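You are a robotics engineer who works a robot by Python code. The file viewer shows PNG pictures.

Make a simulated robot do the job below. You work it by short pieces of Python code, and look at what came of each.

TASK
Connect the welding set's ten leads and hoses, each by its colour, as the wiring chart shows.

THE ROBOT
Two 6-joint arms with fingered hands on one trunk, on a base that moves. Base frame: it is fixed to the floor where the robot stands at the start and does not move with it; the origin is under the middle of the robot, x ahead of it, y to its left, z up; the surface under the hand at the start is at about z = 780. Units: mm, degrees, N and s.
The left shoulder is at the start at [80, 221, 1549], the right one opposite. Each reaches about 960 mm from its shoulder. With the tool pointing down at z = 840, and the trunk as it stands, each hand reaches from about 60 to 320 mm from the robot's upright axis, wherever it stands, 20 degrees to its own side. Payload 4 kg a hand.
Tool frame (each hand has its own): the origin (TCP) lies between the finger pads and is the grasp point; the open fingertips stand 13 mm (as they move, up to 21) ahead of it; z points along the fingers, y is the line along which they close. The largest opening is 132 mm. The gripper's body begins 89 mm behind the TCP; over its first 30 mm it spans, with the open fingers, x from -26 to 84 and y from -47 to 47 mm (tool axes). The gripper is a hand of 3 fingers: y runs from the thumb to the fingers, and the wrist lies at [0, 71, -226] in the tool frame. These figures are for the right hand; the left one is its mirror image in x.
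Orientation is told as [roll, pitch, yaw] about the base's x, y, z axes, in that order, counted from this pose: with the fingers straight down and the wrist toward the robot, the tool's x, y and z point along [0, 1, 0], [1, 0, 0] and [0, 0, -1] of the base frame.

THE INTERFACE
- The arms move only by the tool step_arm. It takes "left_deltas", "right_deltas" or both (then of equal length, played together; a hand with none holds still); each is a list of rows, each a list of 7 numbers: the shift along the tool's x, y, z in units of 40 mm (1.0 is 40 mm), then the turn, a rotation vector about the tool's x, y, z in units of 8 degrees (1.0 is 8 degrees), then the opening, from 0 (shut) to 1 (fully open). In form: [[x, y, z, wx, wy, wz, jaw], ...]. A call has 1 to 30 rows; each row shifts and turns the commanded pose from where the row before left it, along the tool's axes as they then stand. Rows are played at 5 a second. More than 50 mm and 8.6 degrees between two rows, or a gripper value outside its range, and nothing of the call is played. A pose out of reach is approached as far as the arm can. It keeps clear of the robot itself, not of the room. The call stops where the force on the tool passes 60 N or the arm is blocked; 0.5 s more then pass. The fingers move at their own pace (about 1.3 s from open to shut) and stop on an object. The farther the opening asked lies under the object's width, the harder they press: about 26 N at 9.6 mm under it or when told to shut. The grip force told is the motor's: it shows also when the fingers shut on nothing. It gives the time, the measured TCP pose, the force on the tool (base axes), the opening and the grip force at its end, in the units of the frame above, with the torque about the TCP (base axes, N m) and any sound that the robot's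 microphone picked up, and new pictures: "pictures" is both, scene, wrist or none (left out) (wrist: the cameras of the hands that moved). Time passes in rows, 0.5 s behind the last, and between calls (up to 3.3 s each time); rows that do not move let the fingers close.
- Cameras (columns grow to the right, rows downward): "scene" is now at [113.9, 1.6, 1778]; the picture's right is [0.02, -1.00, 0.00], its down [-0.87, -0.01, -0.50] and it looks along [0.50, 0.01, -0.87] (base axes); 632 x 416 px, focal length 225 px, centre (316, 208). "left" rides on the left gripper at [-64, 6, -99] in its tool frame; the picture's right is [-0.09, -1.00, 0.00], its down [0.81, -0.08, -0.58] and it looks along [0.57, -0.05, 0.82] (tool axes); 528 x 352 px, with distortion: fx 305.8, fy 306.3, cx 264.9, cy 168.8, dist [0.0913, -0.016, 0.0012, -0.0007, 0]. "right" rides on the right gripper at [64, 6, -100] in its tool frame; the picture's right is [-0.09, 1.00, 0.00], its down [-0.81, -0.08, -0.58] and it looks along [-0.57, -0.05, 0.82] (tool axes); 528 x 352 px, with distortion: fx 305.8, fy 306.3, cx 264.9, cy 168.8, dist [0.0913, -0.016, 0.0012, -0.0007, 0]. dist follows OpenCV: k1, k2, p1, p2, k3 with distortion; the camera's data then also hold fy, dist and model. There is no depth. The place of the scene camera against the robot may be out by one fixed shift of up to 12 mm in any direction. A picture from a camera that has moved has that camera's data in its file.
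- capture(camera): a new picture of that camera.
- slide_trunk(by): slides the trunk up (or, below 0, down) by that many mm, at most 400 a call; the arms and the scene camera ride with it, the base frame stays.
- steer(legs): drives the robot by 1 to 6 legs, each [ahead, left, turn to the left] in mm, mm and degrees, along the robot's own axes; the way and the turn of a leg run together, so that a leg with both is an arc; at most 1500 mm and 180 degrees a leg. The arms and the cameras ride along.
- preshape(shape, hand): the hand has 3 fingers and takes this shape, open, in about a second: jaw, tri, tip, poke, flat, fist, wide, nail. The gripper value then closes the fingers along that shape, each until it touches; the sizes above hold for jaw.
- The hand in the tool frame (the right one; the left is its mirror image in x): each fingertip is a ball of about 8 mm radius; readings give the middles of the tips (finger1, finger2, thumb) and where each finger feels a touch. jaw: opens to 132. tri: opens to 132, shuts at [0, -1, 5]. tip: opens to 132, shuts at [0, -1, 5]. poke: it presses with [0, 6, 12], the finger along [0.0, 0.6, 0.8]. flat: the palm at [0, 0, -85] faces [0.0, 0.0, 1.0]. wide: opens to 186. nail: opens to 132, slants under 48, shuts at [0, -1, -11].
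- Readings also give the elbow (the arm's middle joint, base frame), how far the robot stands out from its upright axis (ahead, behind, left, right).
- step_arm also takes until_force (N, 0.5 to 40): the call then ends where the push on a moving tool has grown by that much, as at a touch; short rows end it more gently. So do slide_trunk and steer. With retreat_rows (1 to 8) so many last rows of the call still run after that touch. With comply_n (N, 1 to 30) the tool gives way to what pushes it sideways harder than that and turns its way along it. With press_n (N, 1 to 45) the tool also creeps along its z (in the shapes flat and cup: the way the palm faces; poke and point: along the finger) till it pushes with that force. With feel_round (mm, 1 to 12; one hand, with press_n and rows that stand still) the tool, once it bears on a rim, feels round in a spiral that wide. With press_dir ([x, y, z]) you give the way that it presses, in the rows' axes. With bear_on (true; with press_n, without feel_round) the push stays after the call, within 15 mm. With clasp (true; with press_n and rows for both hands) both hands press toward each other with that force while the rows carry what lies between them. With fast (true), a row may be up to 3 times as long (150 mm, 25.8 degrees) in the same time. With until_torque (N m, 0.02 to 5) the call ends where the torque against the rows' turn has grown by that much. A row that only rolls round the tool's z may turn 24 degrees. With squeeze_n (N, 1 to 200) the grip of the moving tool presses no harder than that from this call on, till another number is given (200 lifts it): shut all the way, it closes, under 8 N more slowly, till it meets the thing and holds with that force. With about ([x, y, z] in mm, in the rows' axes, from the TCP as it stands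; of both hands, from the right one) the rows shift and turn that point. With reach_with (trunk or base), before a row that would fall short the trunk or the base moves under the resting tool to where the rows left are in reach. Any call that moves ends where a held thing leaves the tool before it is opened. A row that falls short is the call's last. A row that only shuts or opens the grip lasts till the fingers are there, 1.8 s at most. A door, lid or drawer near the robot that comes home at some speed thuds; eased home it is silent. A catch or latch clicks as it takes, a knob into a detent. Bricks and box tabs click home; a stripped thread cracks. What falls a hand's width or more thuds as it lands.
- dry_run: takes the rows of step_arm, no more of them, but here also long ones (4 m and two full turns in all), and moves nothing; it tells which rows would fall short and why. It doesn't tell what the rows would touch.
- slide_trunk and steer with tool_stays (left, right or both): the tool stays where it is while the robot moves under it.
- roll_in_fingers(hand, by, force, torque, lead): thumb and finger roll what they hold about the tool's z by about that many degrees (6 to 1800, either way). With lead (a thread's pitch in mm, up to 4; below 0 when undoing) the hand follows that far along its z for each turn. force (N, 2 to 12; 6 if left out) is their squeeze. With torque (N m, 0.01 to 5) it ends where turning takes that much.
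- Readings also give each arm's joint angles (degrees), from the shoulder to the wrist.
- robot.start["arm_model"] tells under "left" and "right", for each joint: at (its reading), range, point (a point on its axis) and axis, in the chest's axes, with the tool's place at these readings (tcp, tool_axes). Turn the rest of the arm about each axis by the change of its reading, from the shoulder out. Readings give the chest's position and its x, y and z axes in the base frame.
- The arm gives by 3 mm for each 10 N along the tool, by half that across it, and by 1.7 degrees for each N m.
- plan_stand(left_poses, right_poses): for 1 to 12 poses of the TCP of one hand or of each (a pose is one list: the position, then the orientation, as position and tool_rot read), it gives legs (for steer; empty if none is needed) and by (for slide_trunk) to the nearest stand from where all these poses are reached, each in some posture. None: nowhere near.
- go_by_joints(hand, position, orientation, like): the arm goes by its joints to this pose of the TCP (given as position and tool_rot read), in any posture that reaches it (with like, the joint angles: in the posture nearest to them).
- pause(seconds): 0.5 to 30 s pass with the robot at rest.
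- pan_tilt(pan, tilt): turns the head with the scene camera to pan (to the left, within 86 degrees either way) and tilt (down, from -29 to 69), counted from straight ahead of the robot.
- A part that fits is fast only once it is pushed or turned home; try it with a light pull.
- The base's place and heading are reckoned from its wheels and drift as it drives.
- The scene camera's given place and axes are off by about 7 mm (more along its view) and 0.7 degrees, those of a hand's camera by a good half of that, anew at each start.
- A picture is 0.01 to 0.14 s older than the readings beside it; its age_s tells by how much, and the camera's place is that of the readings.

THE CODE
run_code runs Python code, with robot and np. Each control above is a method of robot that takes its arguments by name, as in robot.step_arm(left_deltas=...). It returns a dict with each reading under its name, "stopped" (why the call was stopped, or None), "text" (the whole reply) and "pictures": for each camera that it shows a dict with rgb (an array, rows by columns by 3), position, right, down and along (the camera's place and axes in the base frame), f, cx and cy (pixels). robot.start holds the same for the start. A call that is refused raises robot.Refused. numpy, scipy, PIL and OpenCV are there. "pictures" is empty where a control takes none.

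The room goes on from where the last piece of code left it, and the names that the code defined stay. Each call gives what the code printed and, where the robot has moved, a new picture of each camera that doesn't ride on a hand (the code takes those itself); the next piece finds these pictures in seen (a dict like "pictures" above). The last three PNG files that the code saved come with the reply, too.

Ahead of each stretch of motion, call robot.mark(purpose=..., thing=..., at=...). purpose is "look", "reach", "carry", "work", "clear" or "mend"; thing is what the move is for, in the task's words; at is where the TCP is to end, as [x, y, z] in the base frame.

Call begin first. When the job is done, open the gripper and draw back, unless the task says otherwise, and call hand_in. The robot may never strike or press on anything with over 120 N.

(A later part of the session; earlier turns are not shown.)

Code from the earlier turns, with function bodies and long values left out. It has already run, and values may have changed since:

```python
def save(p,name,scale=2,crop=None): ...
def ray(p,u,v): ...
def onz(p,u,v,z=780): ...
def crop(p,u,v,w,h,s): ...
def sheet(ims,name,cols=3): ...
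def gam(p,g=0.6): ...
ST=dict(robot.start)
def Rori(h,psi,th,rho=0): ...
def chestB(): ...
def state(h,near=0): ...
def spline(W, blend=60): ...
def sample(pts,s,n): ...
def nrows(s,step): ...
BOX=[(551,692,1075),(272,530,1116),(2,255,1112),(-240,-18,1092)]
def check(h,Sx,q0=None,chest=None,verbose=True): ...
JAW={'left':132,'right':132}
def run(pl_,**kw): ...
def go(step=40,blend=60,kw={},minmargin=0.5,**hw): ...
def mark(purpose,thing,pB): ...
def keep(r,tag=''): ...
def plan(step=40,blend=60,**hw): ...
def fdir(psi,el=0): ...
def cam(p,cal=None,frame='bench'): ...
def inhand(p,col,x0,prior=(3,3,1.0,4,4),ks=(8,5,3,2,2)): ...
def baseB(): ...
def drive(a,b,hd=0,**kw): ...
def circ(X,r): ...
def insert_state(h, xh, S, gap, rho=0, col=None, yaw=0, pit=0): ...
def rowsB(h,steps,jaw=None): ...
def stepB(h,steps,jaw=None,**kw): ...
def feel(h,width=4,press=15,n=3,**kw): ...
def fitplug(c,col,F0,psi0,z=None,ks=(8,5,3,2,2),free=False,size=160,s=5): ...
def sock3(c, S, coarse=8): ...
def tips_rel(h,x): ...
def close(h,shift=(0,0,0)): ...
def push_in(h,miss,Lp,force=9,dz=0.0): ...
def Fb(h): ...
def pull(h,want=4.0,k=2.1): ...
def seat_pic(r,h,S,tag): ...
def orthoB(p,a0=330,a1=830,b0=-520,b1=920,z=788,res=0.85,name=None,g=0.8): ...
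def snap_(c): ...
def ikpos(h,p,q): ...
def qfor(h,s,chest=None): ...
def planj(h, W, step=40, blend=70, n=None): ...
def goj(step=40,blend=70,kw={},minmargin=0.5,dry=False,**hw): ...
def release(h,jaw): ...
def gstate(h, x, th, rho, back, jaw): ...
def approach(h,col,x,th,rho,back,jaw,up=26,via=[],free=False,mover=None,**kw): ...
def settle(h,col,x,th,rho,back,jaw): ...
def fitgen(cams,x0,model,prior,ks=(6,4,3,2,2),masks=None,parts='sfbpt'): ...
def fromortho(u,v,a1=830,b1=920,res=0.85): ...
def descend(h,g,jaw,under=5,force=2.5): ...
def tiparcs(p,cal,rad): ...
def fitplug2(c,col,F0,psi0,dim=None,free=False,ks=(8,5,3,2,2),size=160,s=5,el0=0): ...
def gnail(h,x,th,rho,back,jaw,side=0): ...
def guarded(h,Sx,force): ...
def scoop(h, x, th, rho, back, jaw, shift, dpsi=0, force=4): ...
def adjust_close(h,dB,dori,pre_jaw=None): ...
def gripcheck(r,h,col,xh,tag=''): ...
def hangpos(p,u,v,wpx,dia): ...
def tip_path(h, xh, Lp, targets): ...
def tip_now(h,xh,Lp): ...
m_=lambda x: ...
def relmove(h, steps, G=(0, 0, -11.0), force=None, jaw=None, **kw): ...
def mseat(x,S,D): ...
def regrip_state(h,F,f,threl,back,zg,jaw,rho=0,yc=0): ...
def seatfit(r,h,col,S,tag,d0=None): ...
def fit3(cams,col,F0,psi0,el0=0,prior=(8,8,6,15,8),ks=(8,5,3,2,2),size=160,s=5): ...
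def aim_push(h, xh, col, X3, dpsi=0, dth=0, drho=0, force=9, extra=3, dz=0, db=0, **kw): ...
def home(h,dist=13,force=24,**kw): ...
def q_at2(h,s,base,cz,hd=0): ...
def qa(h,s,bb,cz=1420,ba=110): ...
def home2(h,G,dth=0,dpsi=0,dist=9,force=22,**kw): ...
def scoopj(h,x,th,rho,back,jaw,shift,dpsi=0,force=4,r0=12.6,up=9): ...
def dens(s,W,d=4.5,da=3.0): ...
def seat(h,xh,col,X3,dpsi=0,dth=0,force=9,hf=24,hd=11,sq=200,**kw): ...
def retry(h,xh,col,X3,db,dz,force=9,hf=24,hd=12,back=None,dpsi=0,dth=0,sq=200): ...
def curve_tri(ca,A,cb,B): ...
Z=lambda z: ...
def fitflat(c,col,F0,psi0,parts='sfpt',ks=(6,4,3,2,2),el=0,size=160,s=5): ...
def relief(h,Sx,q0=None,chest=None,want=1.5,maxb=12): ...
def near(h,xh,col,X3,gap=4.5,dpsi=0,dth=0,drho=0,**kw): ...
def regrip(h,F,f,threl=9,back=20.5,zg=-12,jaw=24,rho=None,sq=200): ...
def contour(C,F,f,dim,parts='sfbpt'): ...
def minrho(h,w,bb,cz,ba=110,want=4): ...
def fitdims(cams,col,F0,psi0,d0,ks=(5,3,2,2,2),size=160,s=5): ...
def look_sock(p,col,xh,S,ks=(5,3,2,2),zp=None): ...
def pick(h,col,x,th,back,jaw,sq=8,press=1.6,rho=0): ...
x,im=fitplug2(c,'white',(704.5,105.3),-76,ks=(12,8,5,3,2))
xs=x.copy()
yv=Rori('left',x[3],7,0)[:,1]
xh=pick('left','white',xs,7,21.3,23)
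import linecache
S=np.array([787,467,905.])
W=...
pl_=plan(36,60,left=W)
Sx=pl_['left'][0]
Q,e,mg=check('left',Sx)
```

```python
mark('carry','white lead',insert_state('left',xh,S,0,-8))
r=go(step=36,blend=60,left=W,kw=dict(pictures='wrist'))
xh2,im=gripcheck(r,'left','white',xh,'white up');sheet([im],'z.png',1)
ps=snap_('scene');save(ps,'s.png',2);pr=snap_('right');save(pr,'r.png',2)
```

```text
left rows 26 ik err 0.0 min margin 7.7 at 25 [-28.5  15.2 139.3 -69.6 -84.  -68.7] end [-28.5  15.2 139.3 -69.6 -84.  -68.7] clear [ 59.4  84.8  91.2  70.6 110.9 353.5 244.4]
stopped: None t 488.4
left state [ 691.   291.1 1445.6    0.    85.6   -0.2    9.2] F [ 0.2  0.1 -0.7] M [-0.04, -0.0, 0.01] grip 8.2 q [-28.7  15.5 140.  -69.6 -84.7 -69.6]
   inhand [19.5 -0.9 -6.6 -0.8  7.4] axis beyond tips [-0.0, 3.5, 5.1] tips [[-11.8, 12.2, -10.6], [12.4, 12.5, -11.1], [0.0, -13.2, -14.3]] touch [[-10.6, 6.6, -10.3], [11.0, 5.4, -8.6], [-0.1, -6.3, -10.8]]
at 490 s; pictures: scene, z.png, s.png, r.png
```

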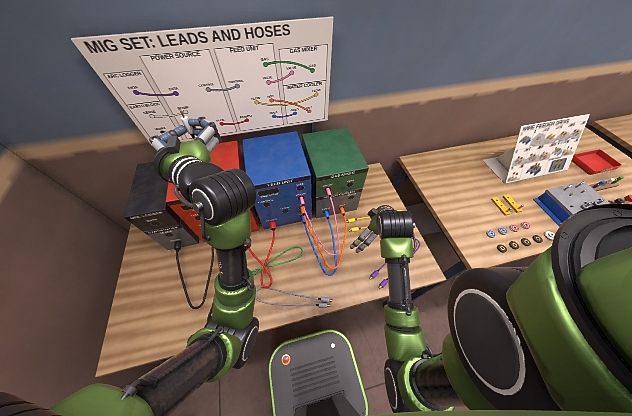

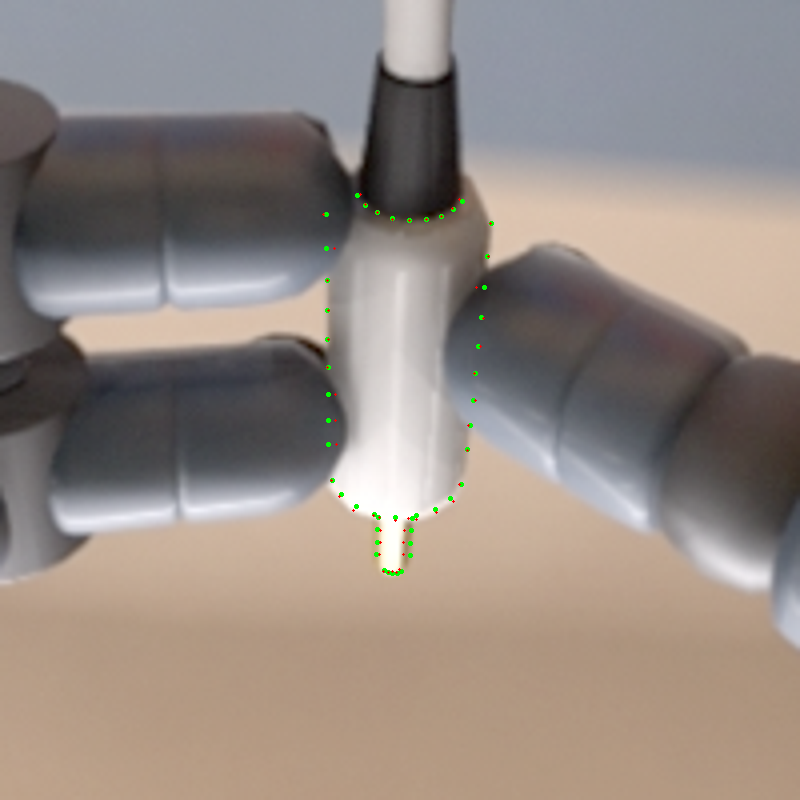

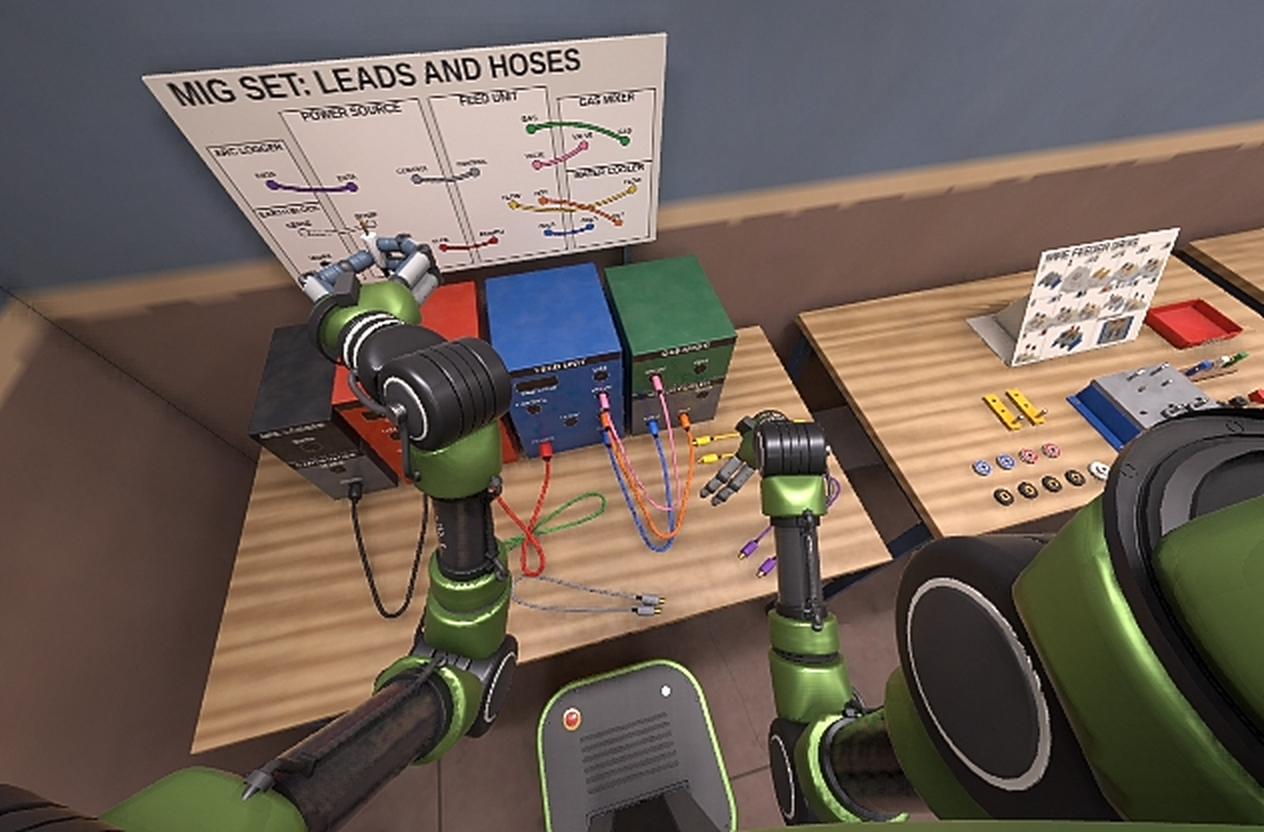

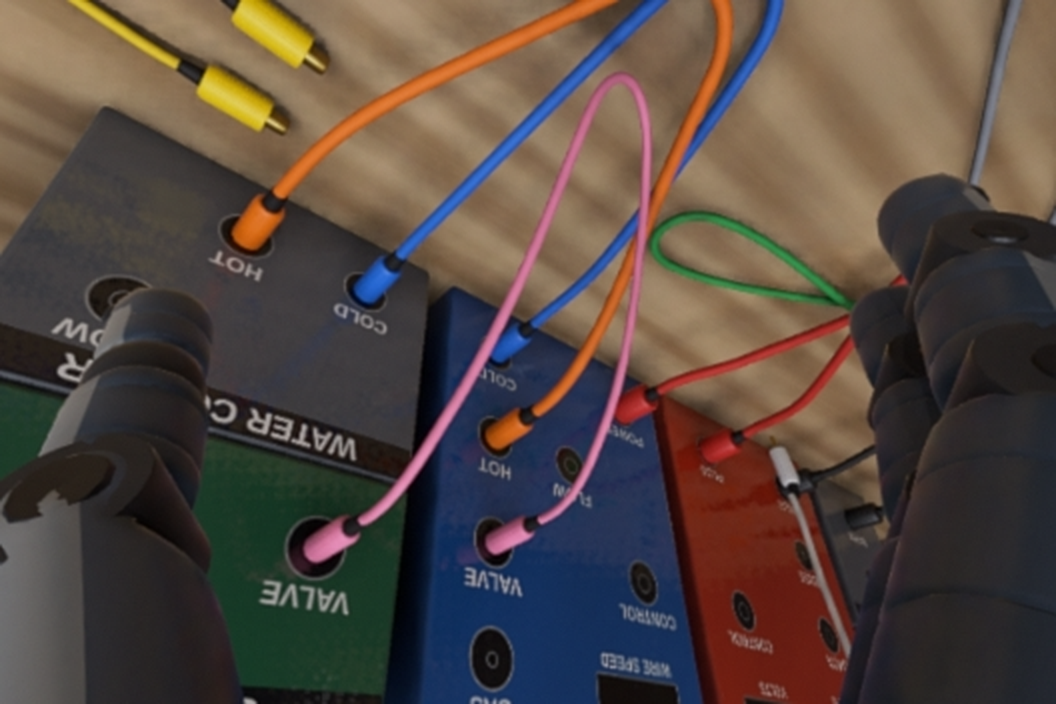

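```python
cR=cam(pr)
for z in (860,880,900,920): print(z,onz(cR,387.5,224,z),onz(cR,395,242,z+33))
crop(gam(pr,.7),395,245,80,80,10).save('z.png')
print(hangpos(pr,391,233,10,13.7))
o,d=ray(cR,421,325);print([o+d*t for t in (300,400,500)])
```

```text
860 [720.  315.6 860. ] [719.6 321.9 893. ]
880 [700.7 275.9 880. ] [697.4 275.7 913. ]
900 [681.3 236.2 900. ] [675.2 229.6 933. ]
920 [661.9 196.4 920. ] [653.  183.4 953. ]
[657.4 189.2 937.2]
[array([ 600.7,   74. , 1067.3]), array([ 643.6,  162.9, 1051.1]), array([ 686.4,  251.8, 1034.9])]
at 490 s; pictures: z.png
```

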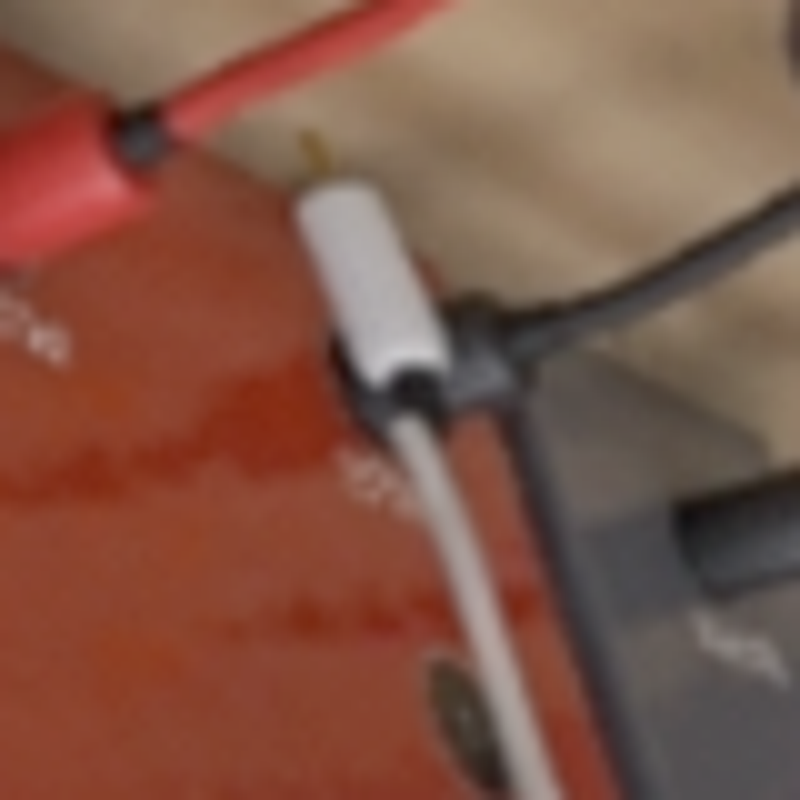

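```python
for bb in (380,420,460,500):
    print(bb,[qa('left',insert_state('left',xh,S,0,rho),bb,cz) for cz,rho in ((1520,-8),(1520,0),(1470,-8))])
    print('    e',qa('left',insert_state('left',xh,[787,618,905.],0,0),bb,1520),'pick',[qa('left',gnail('left',np.array([690,720,786.6,ps_]),7,0,21,23),bb,1520) for ps_ in (0,30,60)])
```

```text
380 [([-18, 36, 41, -33, -81, -63], 26), ([-21, 40, 32, -40, -82, -58], 17), ([-18, 32, 55, -33, -91, -69], 24)]
    e ([-6, 30, 50, -41, -79, -74], 35) pick [([6, 19, 46, -45, -62, -73], 31), ([4, 32, 24, -40, -75, -44], 9), None]
420 [([-21, 40, 33, -33, -80, -58], 18), None, ([-21, 36, 50, -32, -91, -65], 24)]
    e ([-10, 31, 48, -41, -81, -70], 33) pick [([1, 19, 47, -45, -66, -69], 32), ([-1, 32, 25, -38, -78, -42], 10), None]
460 [None, None, ([-25, 40, 42, -32, -90, -60], 25)]
    e ([-14, 33, 44, -41, -82, -66], 29) pick [([-4, 19, 46, -44, -69, -66], 31), ([-5, 33, 23, -36, -79, -38], 8), None]
500 [None, None, ([-28, 46, 31, -32, -87, -54], 16)]
    e ([-18, 36, 38, -41, -83, -62], 23) pick [([-9, 20, 45, -43, -72, -62], 30), ([-10, 38, 12, -35, -77, -32], -3), None]
at 490 s; pictures: none, as the robot has not moved
```

```python
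xh=xh2.copy()
def simW(h,s0,W,bb,cz=1520,step=36,blend=60,q0=None,pr=True):
    cp,C=chestB();cp=np.array([114.,bb,cz]);C=np.eye(3)
    sp=spline(np.vstack([s0,np.array(W,float)]),blend);Sx=sample(*sp,nrows(sp[1],step))
    Q,e,mg=check(h,Sx,q0=q0,chest=(cp,C))
    if pr:
        for s,q in zip(Sx,Q): print(s[:6],q)
print(chestB())
gi=insert_state('left',xh,S,16.7+15,-6,pit=0)
s0=state('left');s0[1]+=410-152.6;s0[6]=0
W=[[712,630,1450,-12,85,0,0],[700,715,1435,-24,84,0,0],[668,728,1350,-25,81,0,0],[618,724,1270,-24,72,0,0],[555,708,1160,-16,52,0,0],[560,630,1050,-8,35,0,0],[655,510,945,-2,16,-4,0],gi]
simW('left',s0,W,410)
```

```text
(array([ 111.8,  152.9, 1519.6]), array([[ 1.,  0.,  0.],
       [-0.,  1., -0.],
       [-0.,  0.,  1.]]))
left rows 27 ik err 0.0 min margin 1.5 at 12 [  23.2  -22.4  145.5   -2.5  -56.4 -108.8] end [-22.3  31.6  48.4 -33.8 -88.3 -62. ] clear [ 33.7  34.8 105.3  33.2  28.7 333.4 198.1]
[ 693.3  557.1 1446.1   -1.3   85.5   -0.2] [-26.5  15.  140.3 -65.9 -83.4 -70.4]
[ 699.9  582.9 1447.5   -5.1   85.3   -0.1] [-19.2  14.  142.6 -55.3 -80.2 -74. ]
[ 706.8  617.7 1448.2  -10.2   85.1   -0. ] [ -8.5  13.4 144.4 -39.6 -76.7 -79.2]
[ 707.9  653.1 1445.4  -15.3   84.7   -0. ] [  2.7  12.8 145.  -23.1 -73.6 -84.9]
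[ 703.3  687.5 1438.3  -20.1   84.3    0. ] [ 13.6  12.1 144.2  -6.7 -71.1 -91. ]
[ 693.5  713.2 1416.8  -23.6   83.4    0. ] [ 21.6   9.5 142.8   5.4 -67.6 -96.8]
[ 681.1  722.6 1385.   -24.6   82.2    0. ] [  24.9    4.5  142.2   10.3  -63.3 -100.7]
[ 666.7  725.8 1352.6  -24.7   80.4    0. ] [  26.7   -0.6  142.2   12.7  -59.9 -104.2]
[ 649.9  726.4 1321.4  -24.6   77.7    0. ] [  28.1   -5.5  142.6   14.1  -57.8 -107.7]
[ 631.3  724.8 1291.1  -24.1   74.2    0. ] [  28.8  -10.2  143.5   13.8  -56.6 -110.6]
[ 613.   721.9 1260.7  -22.9   69.8    0. ] [  28.3  -14.6  144.4   10.9  -56.1 -112. ]
[ 595.2  718.1 1230.1  -21.1   64.7    0. ] [  26.5  -18.8  145.2    5.3  -55.9 -111.5]
[ 578.   713.3 1199.4  -18.9   59.2    0. ] [  23.2  -22.4  145.5   -2.5  -56.4 -108.8]
[ 565.   704.  1167.7  -16.6   53.6    0. ] [  17.6  -25.2  144.8  -12.7  -57.9 -103. ]
[ 558.2  689.2 1136.2  -14.3   48.4    0. ] [  9.6 -26.3 142.7 -23.9 -61.7 -94.9]
[ 557.4  669.9 1106.3  -12.1   43.7    0. ] [  0.8 -25.5 139.2 -33.3 -67.8 -86.9]
[ 560.2  649.  1077.8  -10.    39.2   -0.1] [ -6.8 -23.  134.8 -39.4 -74.9 -81. ]
[ 568.2  626.7 1051.2   -8.2   34.9   -0.4] [-12.6 -19.1 129.2 -42.6 -81.7 -77.3]
[ 581.4  603.8 1027.6   -6.7   30.9   -0.9] [-16.6 -14.2 122.9 -43.7 -87.3 -75. ]
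[ 599.   580.8 1006.9   -5.5   27.2   -1.6] [-19.1  -8.8 115.9 -43.4 -91.3 -73.4]
[617.2 557.8 986.8  -4.4  23.6  -2.4] [-21.   -3.3 108.2 -42.5 -94.3 -71.8]
[635.9 535.1 966.8  -3.3  19.9  -3.2] [-22.2   2.4  99.6 -41.1 -96.2 -70.1]
[657.4 514.3 947.5  -2.3  16.5  -3.9] [-22.9   8.3  89.9 -39.3 -96.8 -68.4]
[681.9 496.  929.4  -1.6  13.3  -4.6] [-22.9  14.9  78.9 -37.3 -95.8 -66.7]
[709.1 480.5 912.6  -1.2  10.4  -5.3] [-22.6  22.3  65.8 -35.5 -93.2 -64.9]
[729.9 469.2 900.2  -0.9   8.2  -5.8] [-22.3  28.9  53.4 -34.2 -89.9 -62.9]
[736.8 465.4 896.1  -0.8   7.5  -6. ] [-22.3  31.6  48.4 -33.8 -88.3 -62. ]
at 490 s; pictures: none, as the robot has not moved
```

```python
W=[[716,630,1450,-12,85,0,0],[706,712,1432,-24,84,0,0],[682,726,1350,-25,81,0,0],[640,722,1270,-24,72,0,0],[598,698,1160,-16,52,0,0],[592,618,1050,-8,34,0,0],[660,510,945,-2,16,-4,0],gi]
simW('left',s0,W,415,pr=False)
r=stepB('left',[[3,0,3]],squeeze_n=6,pictures='none')
r=drive(110,415)
pl_=plan(36,60,left=W);Q,e,mg=check('left',pl_['left'][0]);print(Q[:,1].min(),Q[:,2].max())
print(robot.dry_run(left_deltas=pl_['left'][1][:30])['text'])
pr=snap_('right');save(pr,'r.png',2);ps=snap_('scene');save(ps,'s.png',2)
pl=snap_('left');x_,sd,im=inhand(pl,'white',xh,prior=(5,5,5,5,8));print(x_,ST['left_touch'])
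```

```text
left rows 26 ik err 0.0 min margin 2.8 at 3 [  1.4  13.  144.2 -24.5 -73.4 -84.2] end [-22.7  32.   47.6 -33.7 -88.3 -61.4] clear [ 33.7  34.8 105.3  33.2  28.7 332.5 197.5]
stopped: None t 493.8
left state [ 696.2  291.  1448.6    0.1   85.6   -0.1    8.9] F [ 0.4 -0.4 -0.4] M [0.02, 0.01, 0.02] grip 6.4 q [-28.5  16.2 139.5 -69.5 -84.8 -69.9]
   touch [[-9.8, 5.8, -9.0], [12.3, 5.7, -9.6], [0.5, -6.0, -9.1]]
stopped: None t 496.3
base [103.5 417.6  -0.3]
left state [ 690.1  561.9 1449.2    0.5   85.7   -0.1    9.3] F [ 0.1 -1.1  0.1] M [-0.01, -0.02, -0.01] grip 5.9 q [-28.5  16.1 139.6 -69.5 -84.5 -69.9]
right state [ 544.6  138.  1039.8   45.5   18.1   -0.2  131.8] F [ 0.1 -0.1 -0.1] M [-0.03, -0.03, 0.05] grip 0.1 q [  13.   -15.8  129.9   -8.3  -71.4 -142.2]
left rows 26 ik err 0.0 min margin 3.8 at 3 [  3.8  13.5 143.2 -20.5 -72.3 -85.6] end [-22.9  34.   44.5 -33.8 -87.4 -60.5] clear [ 33.7  34.8 105.3  33.2  28.7 332.1 197.2]
-18.322929584396146 143.19696001857295
every row is in reach
left fingertips at the last pose, as now bent (base frame): [[815.0, 255.0, 906.0], [838.0, 250.0, 910.0], [833.0, 277.0, 907.0]]
[20.2 -0.9 -5.7 -1.7  7.1] [[-10.3, 6.8, -10.2], [10.1, 5.5, -8.3], [-0.2, -6.0, -10.1]]
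at 498 s; pictures: scene, r.png, s.png
```

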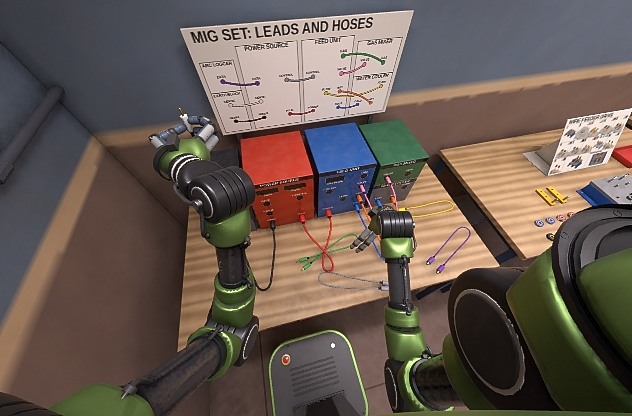

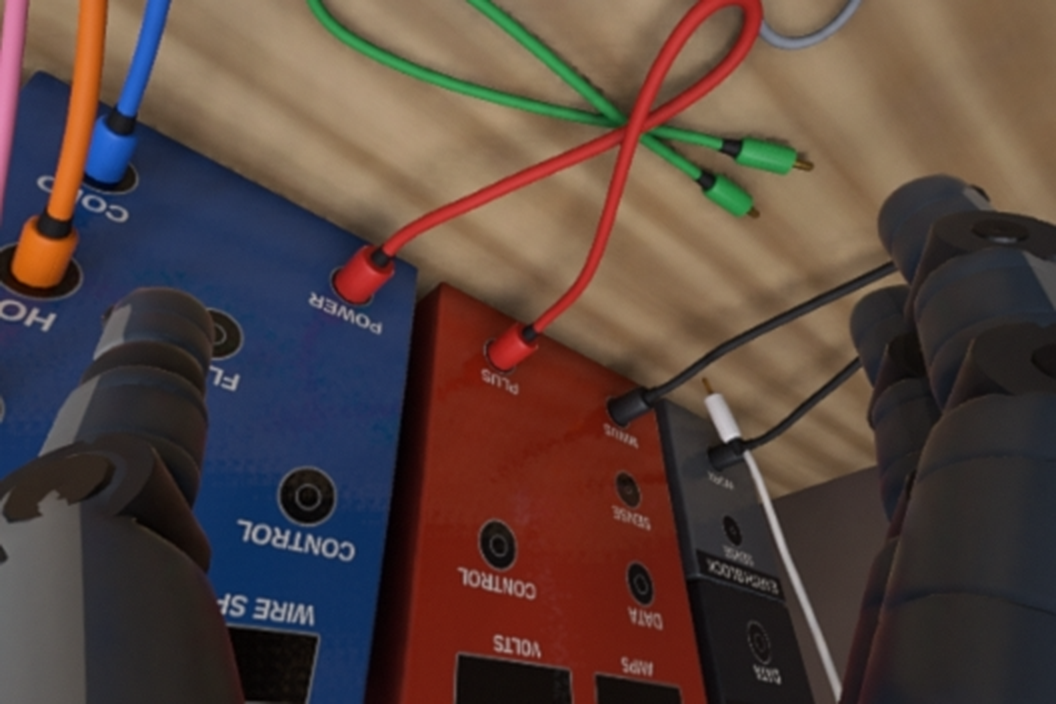

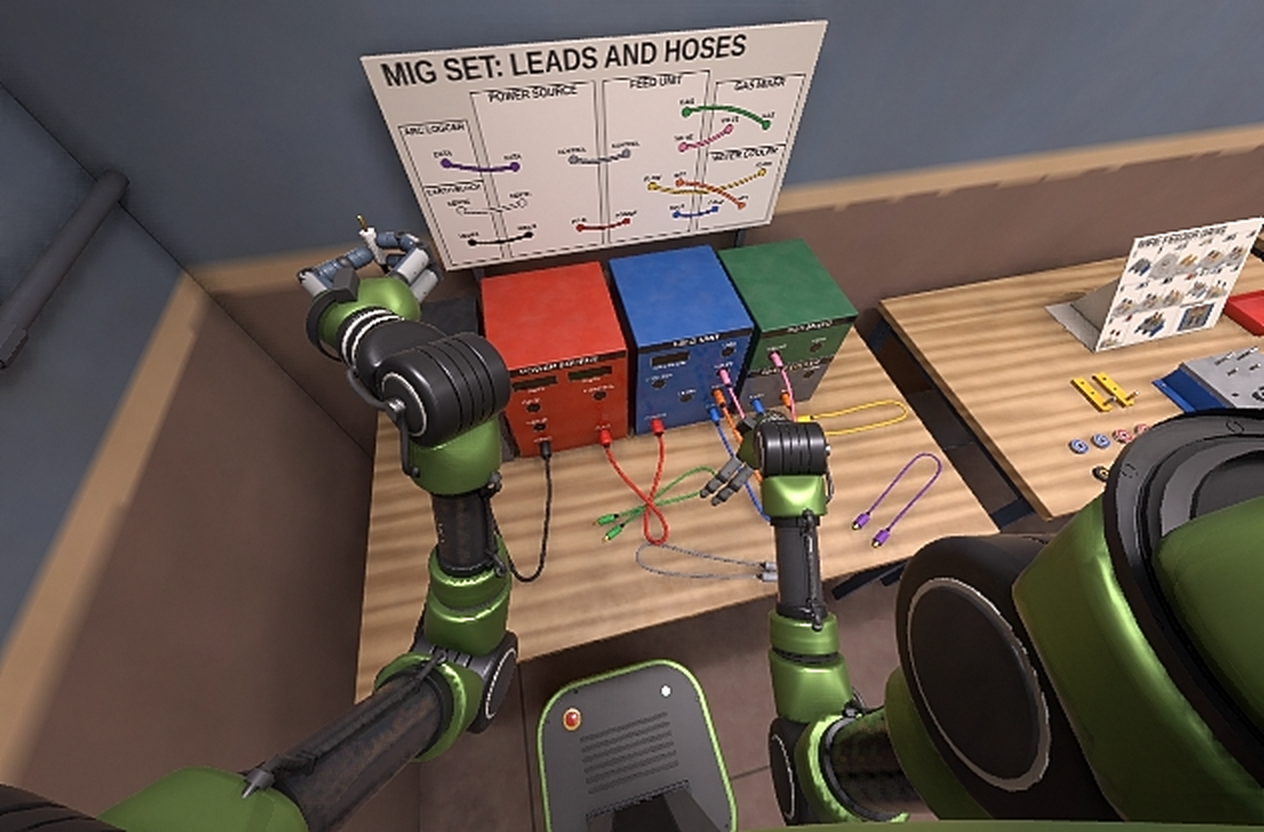

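```python
xh=x_.copy();gi=insert_state('left',xh,S,16.7+14,-6,pit=0.5)
W=[[714,640,1450,-12,85,0,0],[704,724,1432,-24,84,0,0],[680,738,1350,-25,81,0,0],[638,734,1270,-24,72,0,0],[598,706,1160,-16,52,0,0],[592,620,1050,-8,34,0,0],[660,510,945,-2,16,-4,0],gi]
pl_=plan(36,60,left=W);Q,e,mg=check('left',pl_['left'][0]);print(Q[:,1].min(),Q[:,2].max())
t=robot.dry_run(left_deltas=pl_['left'][1][:30])['text'];print(t[:200])
if t.startswith('every row'):
    r=run(pl_,pictures='wrist')
    V=keep(r,'white pre');xh,X3,tip,f=look_sock(V['left'],'white',xh,S,ks=(8,5,3,2,2));save(V['left'],'l.png',2);print(r['left_touch'],ST['left_fingertips'])
```

```text
left rows 26 ik err 0.0 min margin 3.5 at 3 [  3.5  13.5 143.5 -22.  -72.8 -85.1] end [-22.9  33.4  45.6 -34.1 -87.  -61.4] clear [ 33.9  35.7 105.5  33.   30.5 334.  199.1]
-18.160042702225972 143.5008786782899
every row is in reach
left fingertips at the last pose, as now bent (base frame): [[815.0, 257.0, 906.0], [838.0, 251.0, 910.0], [834.0, 278.0, 906.0]]
stopped: stopped in row 18 (left hand): the held thing left the tool; the commanded pose is now the measured one t 504.8
   heard: thud
   stopped in row 18 (left hand): the held thing left the tool; the commanded pose is now the measured one
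left state [ 596.   656.6 1097.1  -11.2   42.2    0.1    0.2] F [ 0.2 -0.9 -0.3] M [0.0, 0.03, 0.0] grip 5.3 q [ -5.1 -17.7 133.3 -37.5 -73.9 -83.5]
inhand [16.9 -2.9 -5.2 -7.1 12.3] | socket [787.  464.4 905.4] by size [786.3 464.9 905.9] good 1.0 | tip [ 620.7  656.5 1120. ] dir [-2.7 29.7] | miss [ 166.3 -192.1 -214.6] [ 165.7 -191.6 -214.1]
Traceback (most recent call last):
  File "code196", line 7, in <module>
    V=keep(r,'white pre');xh,X3,tip,f=look_sock(V['left'],'white',xh,S,ks=(8,5,3,2,2));save(V['left'],'l.png',2);print(r['left_touch'],ST['left_fingertips'])
                                                                                                                       ~^^^^^^^^^^^^^^
KeyError: 'left_touch'
at 505 s; pictures: scene, z.png, l.png
```

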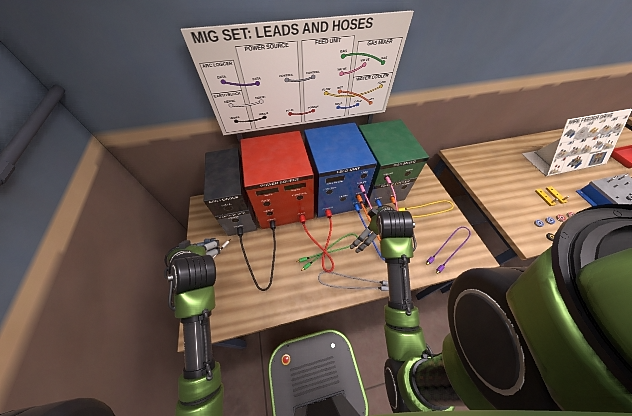

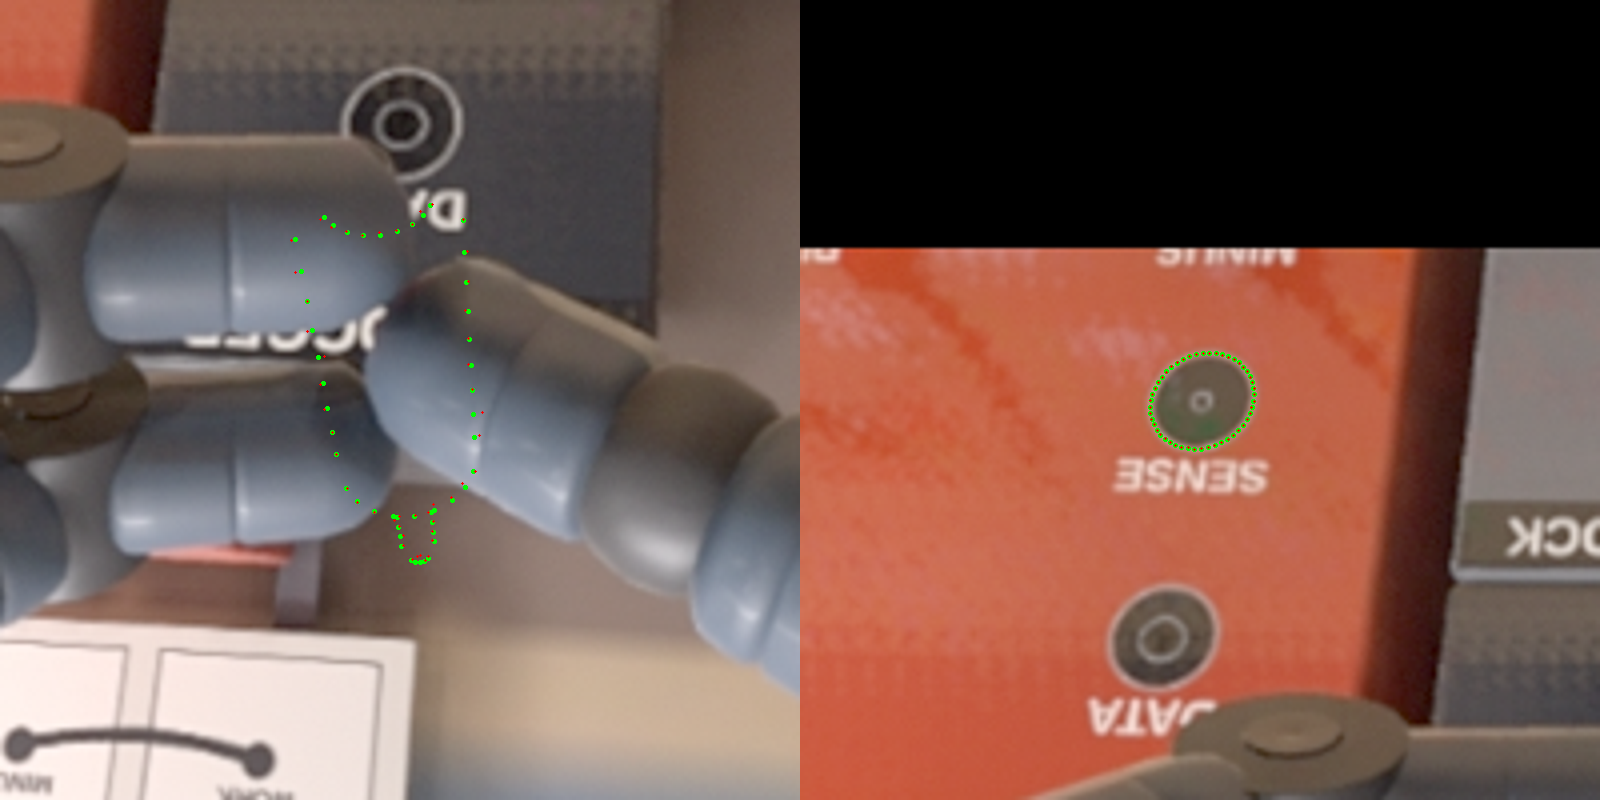

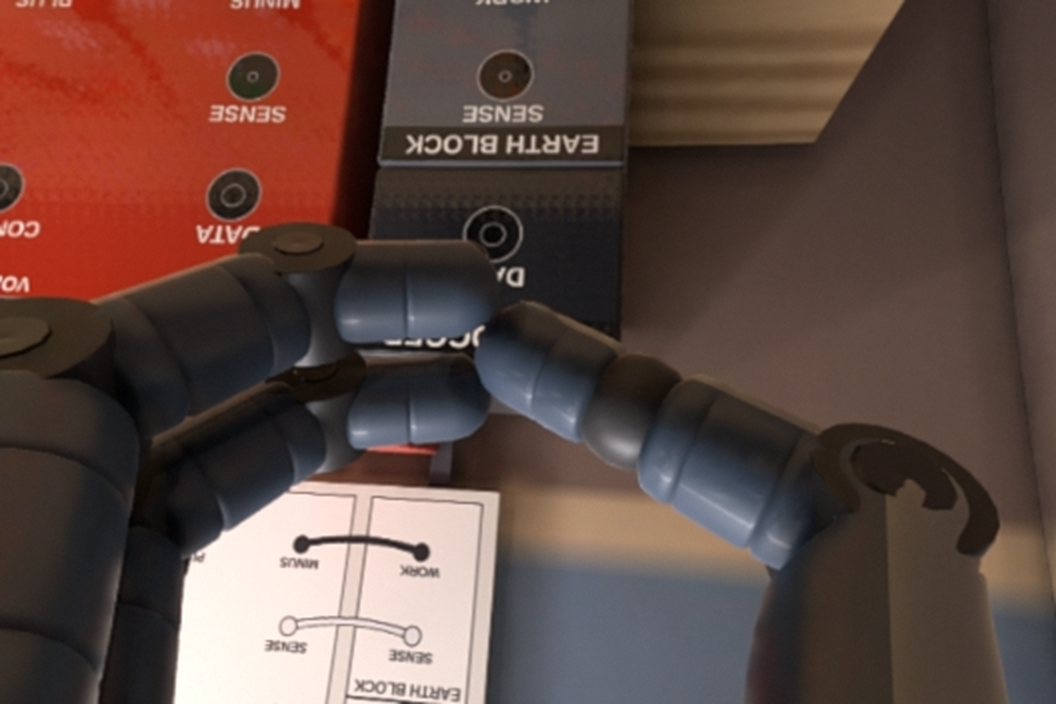

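```python
ps=snap_('scene');crop(gam(ps,.8),215,275,130,150,7).save('s.png');orthoB(ps,b0=200,b1=950,res=.7,name='o.png');pr=snap_('right');save(gam(pr,.7),'r.png',2)
```

```text
at 509 s; pictures: s.png, o.png, r.png
```

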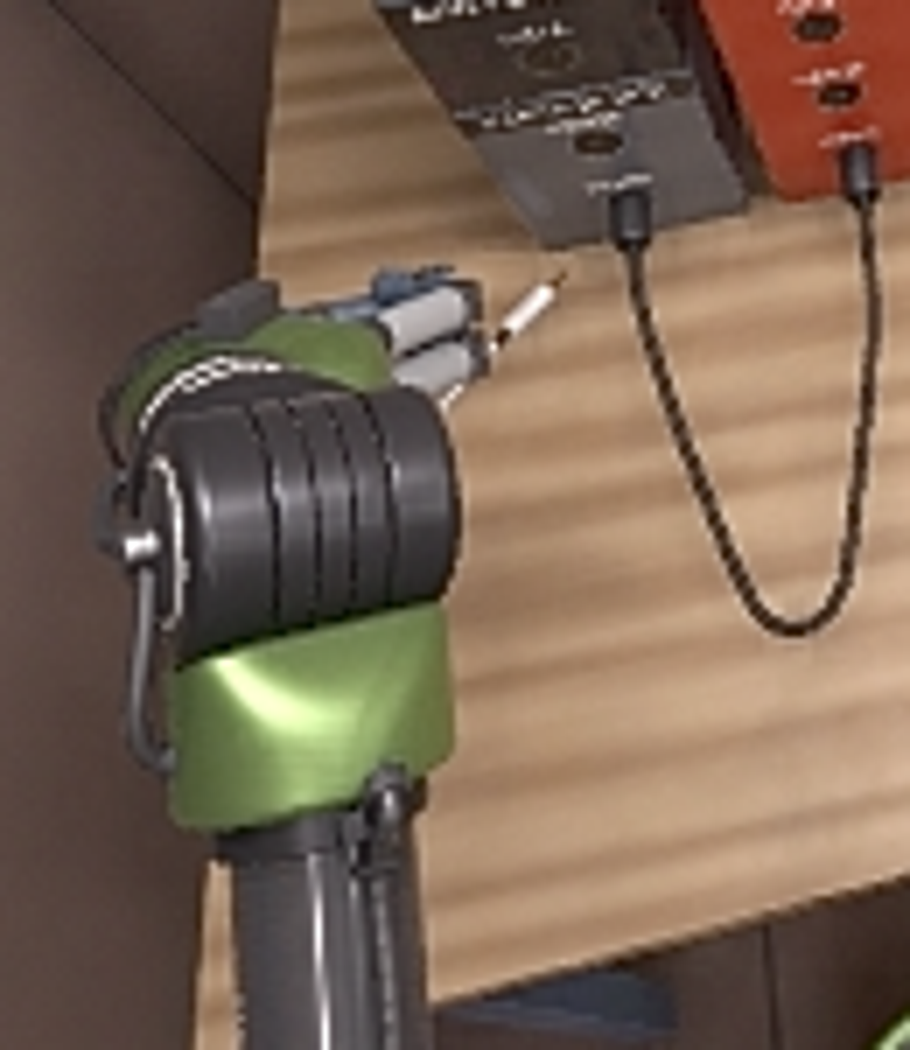

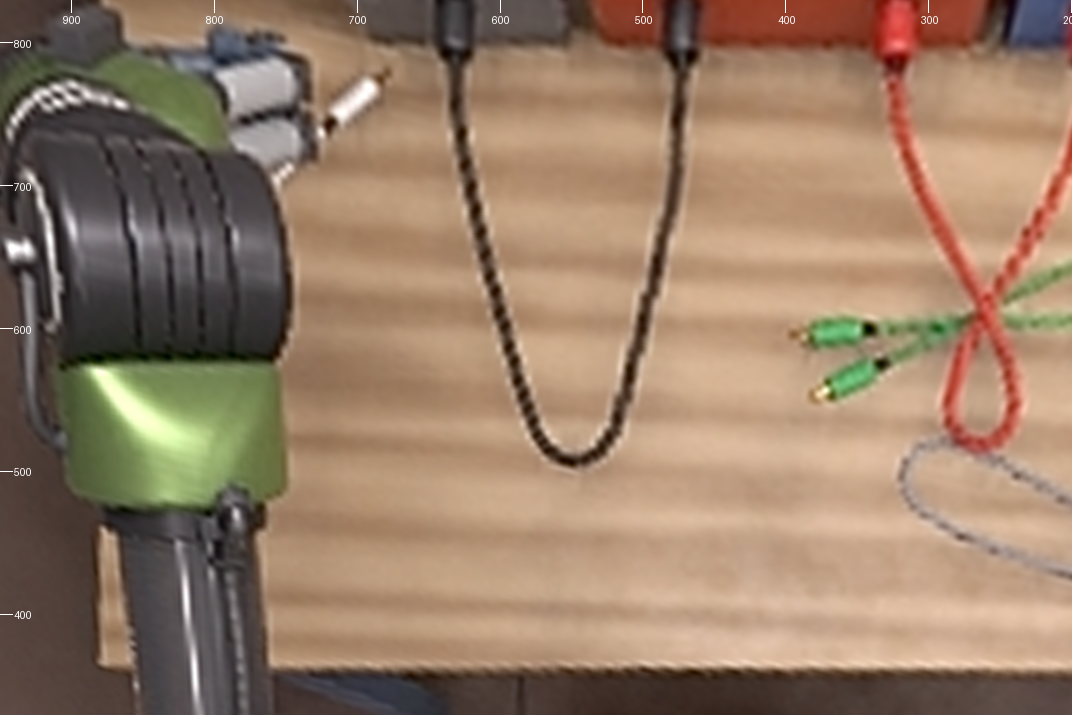

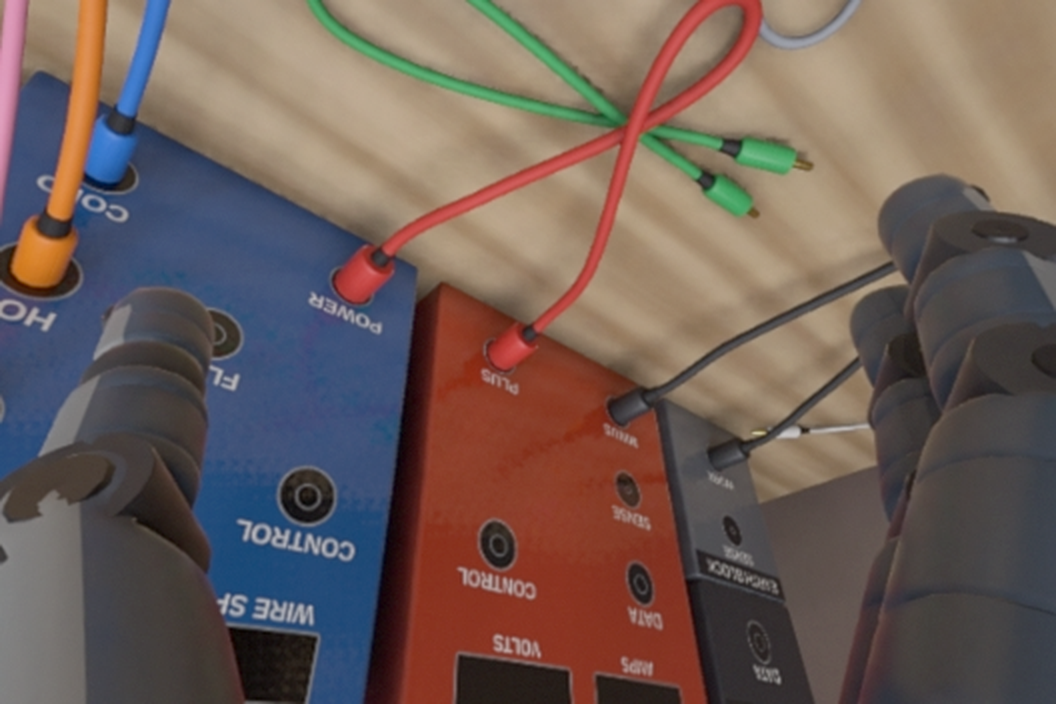

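```python
JAW['left']=0.
w1=[600,722,1000,-10,-8,0,60]
print(qa('left',w1,417.6,1520,103.5))
pl_=plan(36,60,left=[w1]);Q,e,mg=check('left',pl_['left'][0]);t=robot.dry_run(left_deltas=pl_['left'][1])['text'];print(t[:200])
if t.startswith('every row'):
    mark('mend','white lead',np.array([750,702,780.]))
    r=run(pl_,pictures='both');V=keep(r,'white look');save(V['left'],'l.png',2);orthoB(V['scene'],b0=200,b1=950,res=.7,name='o.png')
```

```text
([1, 9, 98, -42, -102, -115], 13)
left rows 10 ik err 0.0 min margin 13.0 at 9 [   1.1    9.4   97.8  -41.7 -102.  -115.1] end [   1.1    9.4   97.8  -41.7 -102.  -115.1] clear [146.  153.9 219.2 171.5 171.7 445.6 314.2]
every row is in reach
left fingertips at the last pose, as now bent (base frame): [[752.0, 546.0, 1014.0], [774.0, 537.0, 1011.0], [767.0, 550.0, 1013.0]]
stopped: None t 511.6
left state [ 600.   721.4 1000.5  -10.2   -8.     0.    59.5] F [-0.2  0.1 -0.8] M [-0.01, -0.01, -0.02] grip 0.1 q [   1.1    8.6   99.6  -41.8 -102.4 -115.7]
at 512 s; pictures: scene, l.png, o.png
```

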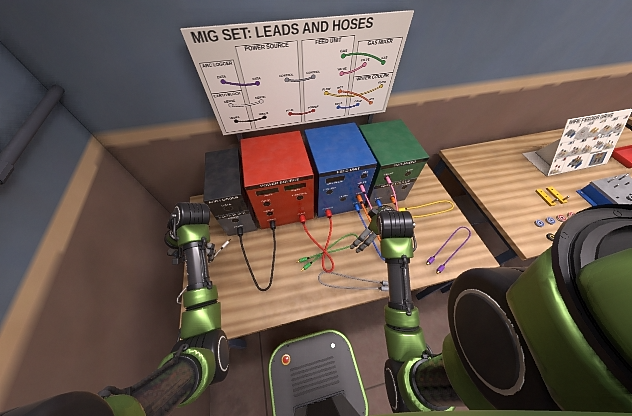

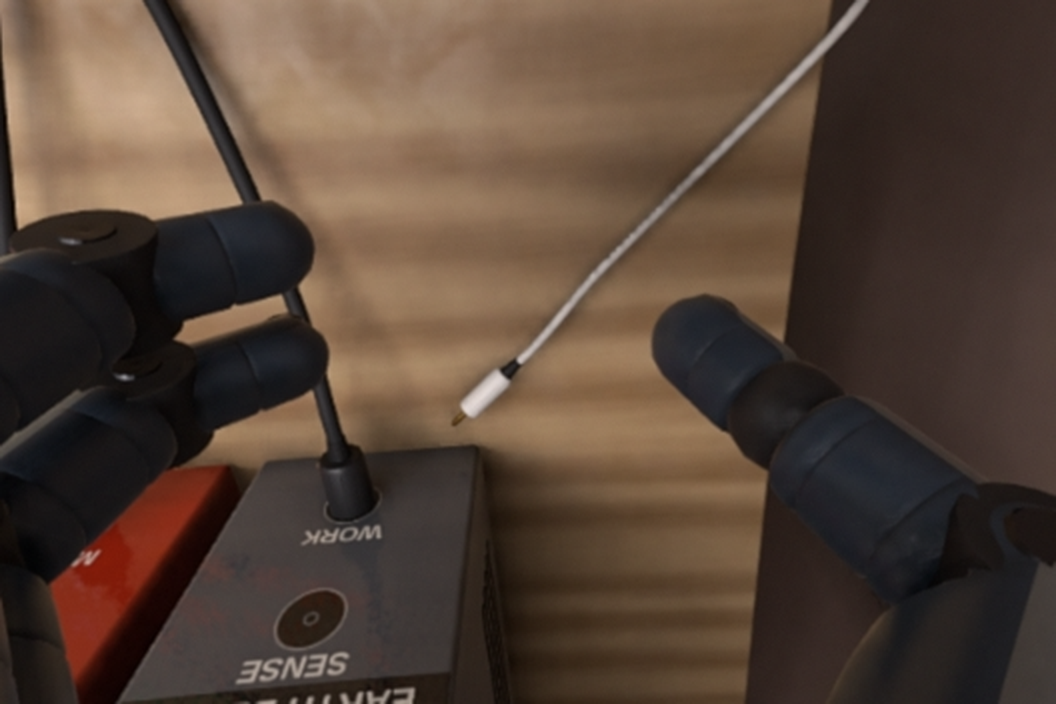

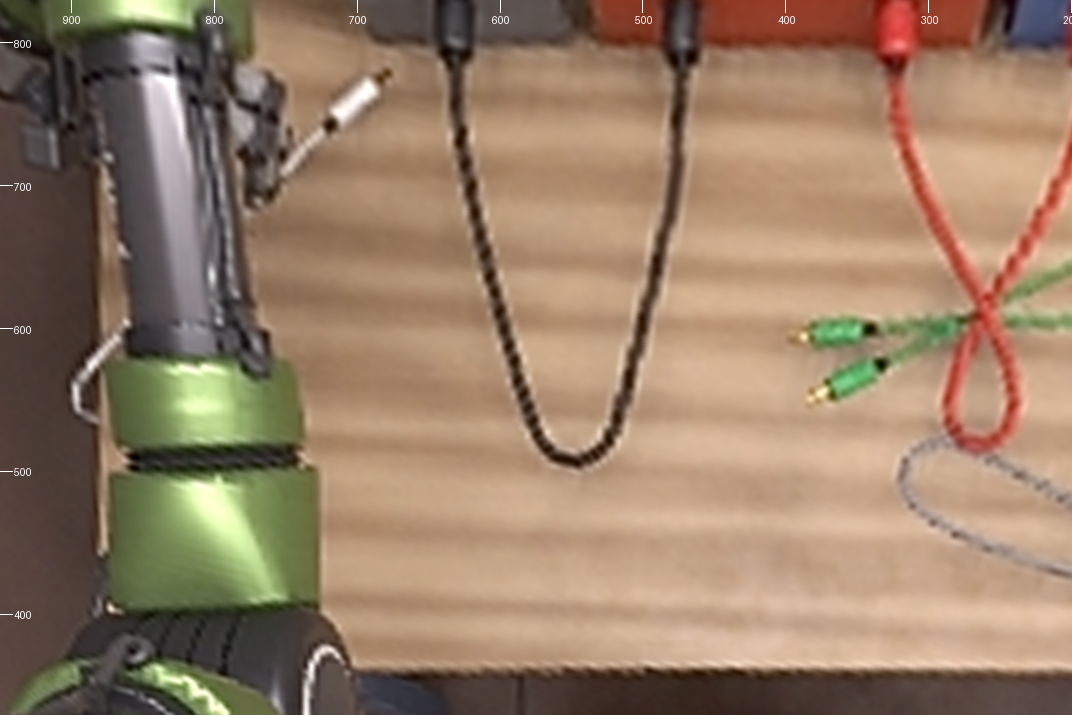

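```python
c=cam(V['left']);F0=onz(c,233,206,786.6);B0=onz(c,252,187,786.6);ps0=np.degrees(np.arctan2(*(F0-B0)[[1,0]]));print(F0,B0,ps0,'edge',onz(c,411,24,783))
x,im=fitplug2(c,'white',F0[:2],ps0,ks=(4,3,2,2),size=80,s=10);print(x)
g1=gnail('left',x,6,0,21.3,26);print(qa('left',g1,417.6,1520,103.5));g1[2]+=30;g1[:3]-=4*fdir(x[3])
mark('reach','white lead',gnail('left',x,6,0,21.3,23))
r=go(step=36,blend=50,left=[[690,728,900,-34,2,0,36],g1],kw=dict(pictures='wrist'))
V=keep(r,'pre white');c=cam(V['left']);save(V['left'],'l.png',2)
x,im2=fitplug2(c,'white',x[:2],x[3],ks=(12,8,5,3,2));print(x,'front',ST['stands out'][0]+baseB()[0]);sheet([im,im2],'z.png',2)
```

```text
[763.6 677.8 786.6] [738.5 704.3 786.6] -46.50803793167727 edge [577.8 871.1 783. ]
[760.5 679.9 786.6 -46.3  -2. ]
([3, 33, 23, -47, -29, -100], 8)
left rows 9 ik err 0.0 min margin 14.9 at 0 [   1.     9.2   97.5  -41.2 -100.1 -115.4] end [   3.1   24.1   44.5  -34.8  -38.7 -115.5] clear [ 22.1  40.1  91.5  26.8  58.8 364.6 223.7]
stopped: None t 513.9
left state [744.3 698.8 809.6 -46.2   6.1   0.   26.6] F [-0.7 -0.5  0. ] M [-0.02, -0.01, -0.03] grip 0.1 q [   3.3   22.9   46.8  -34.1  -39.3 -116.3]
[762.6 680.3 786.7 -48.1   0. ] front 800.5356600727486
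at 514 s; pictures: scene, l.png, z.png
```

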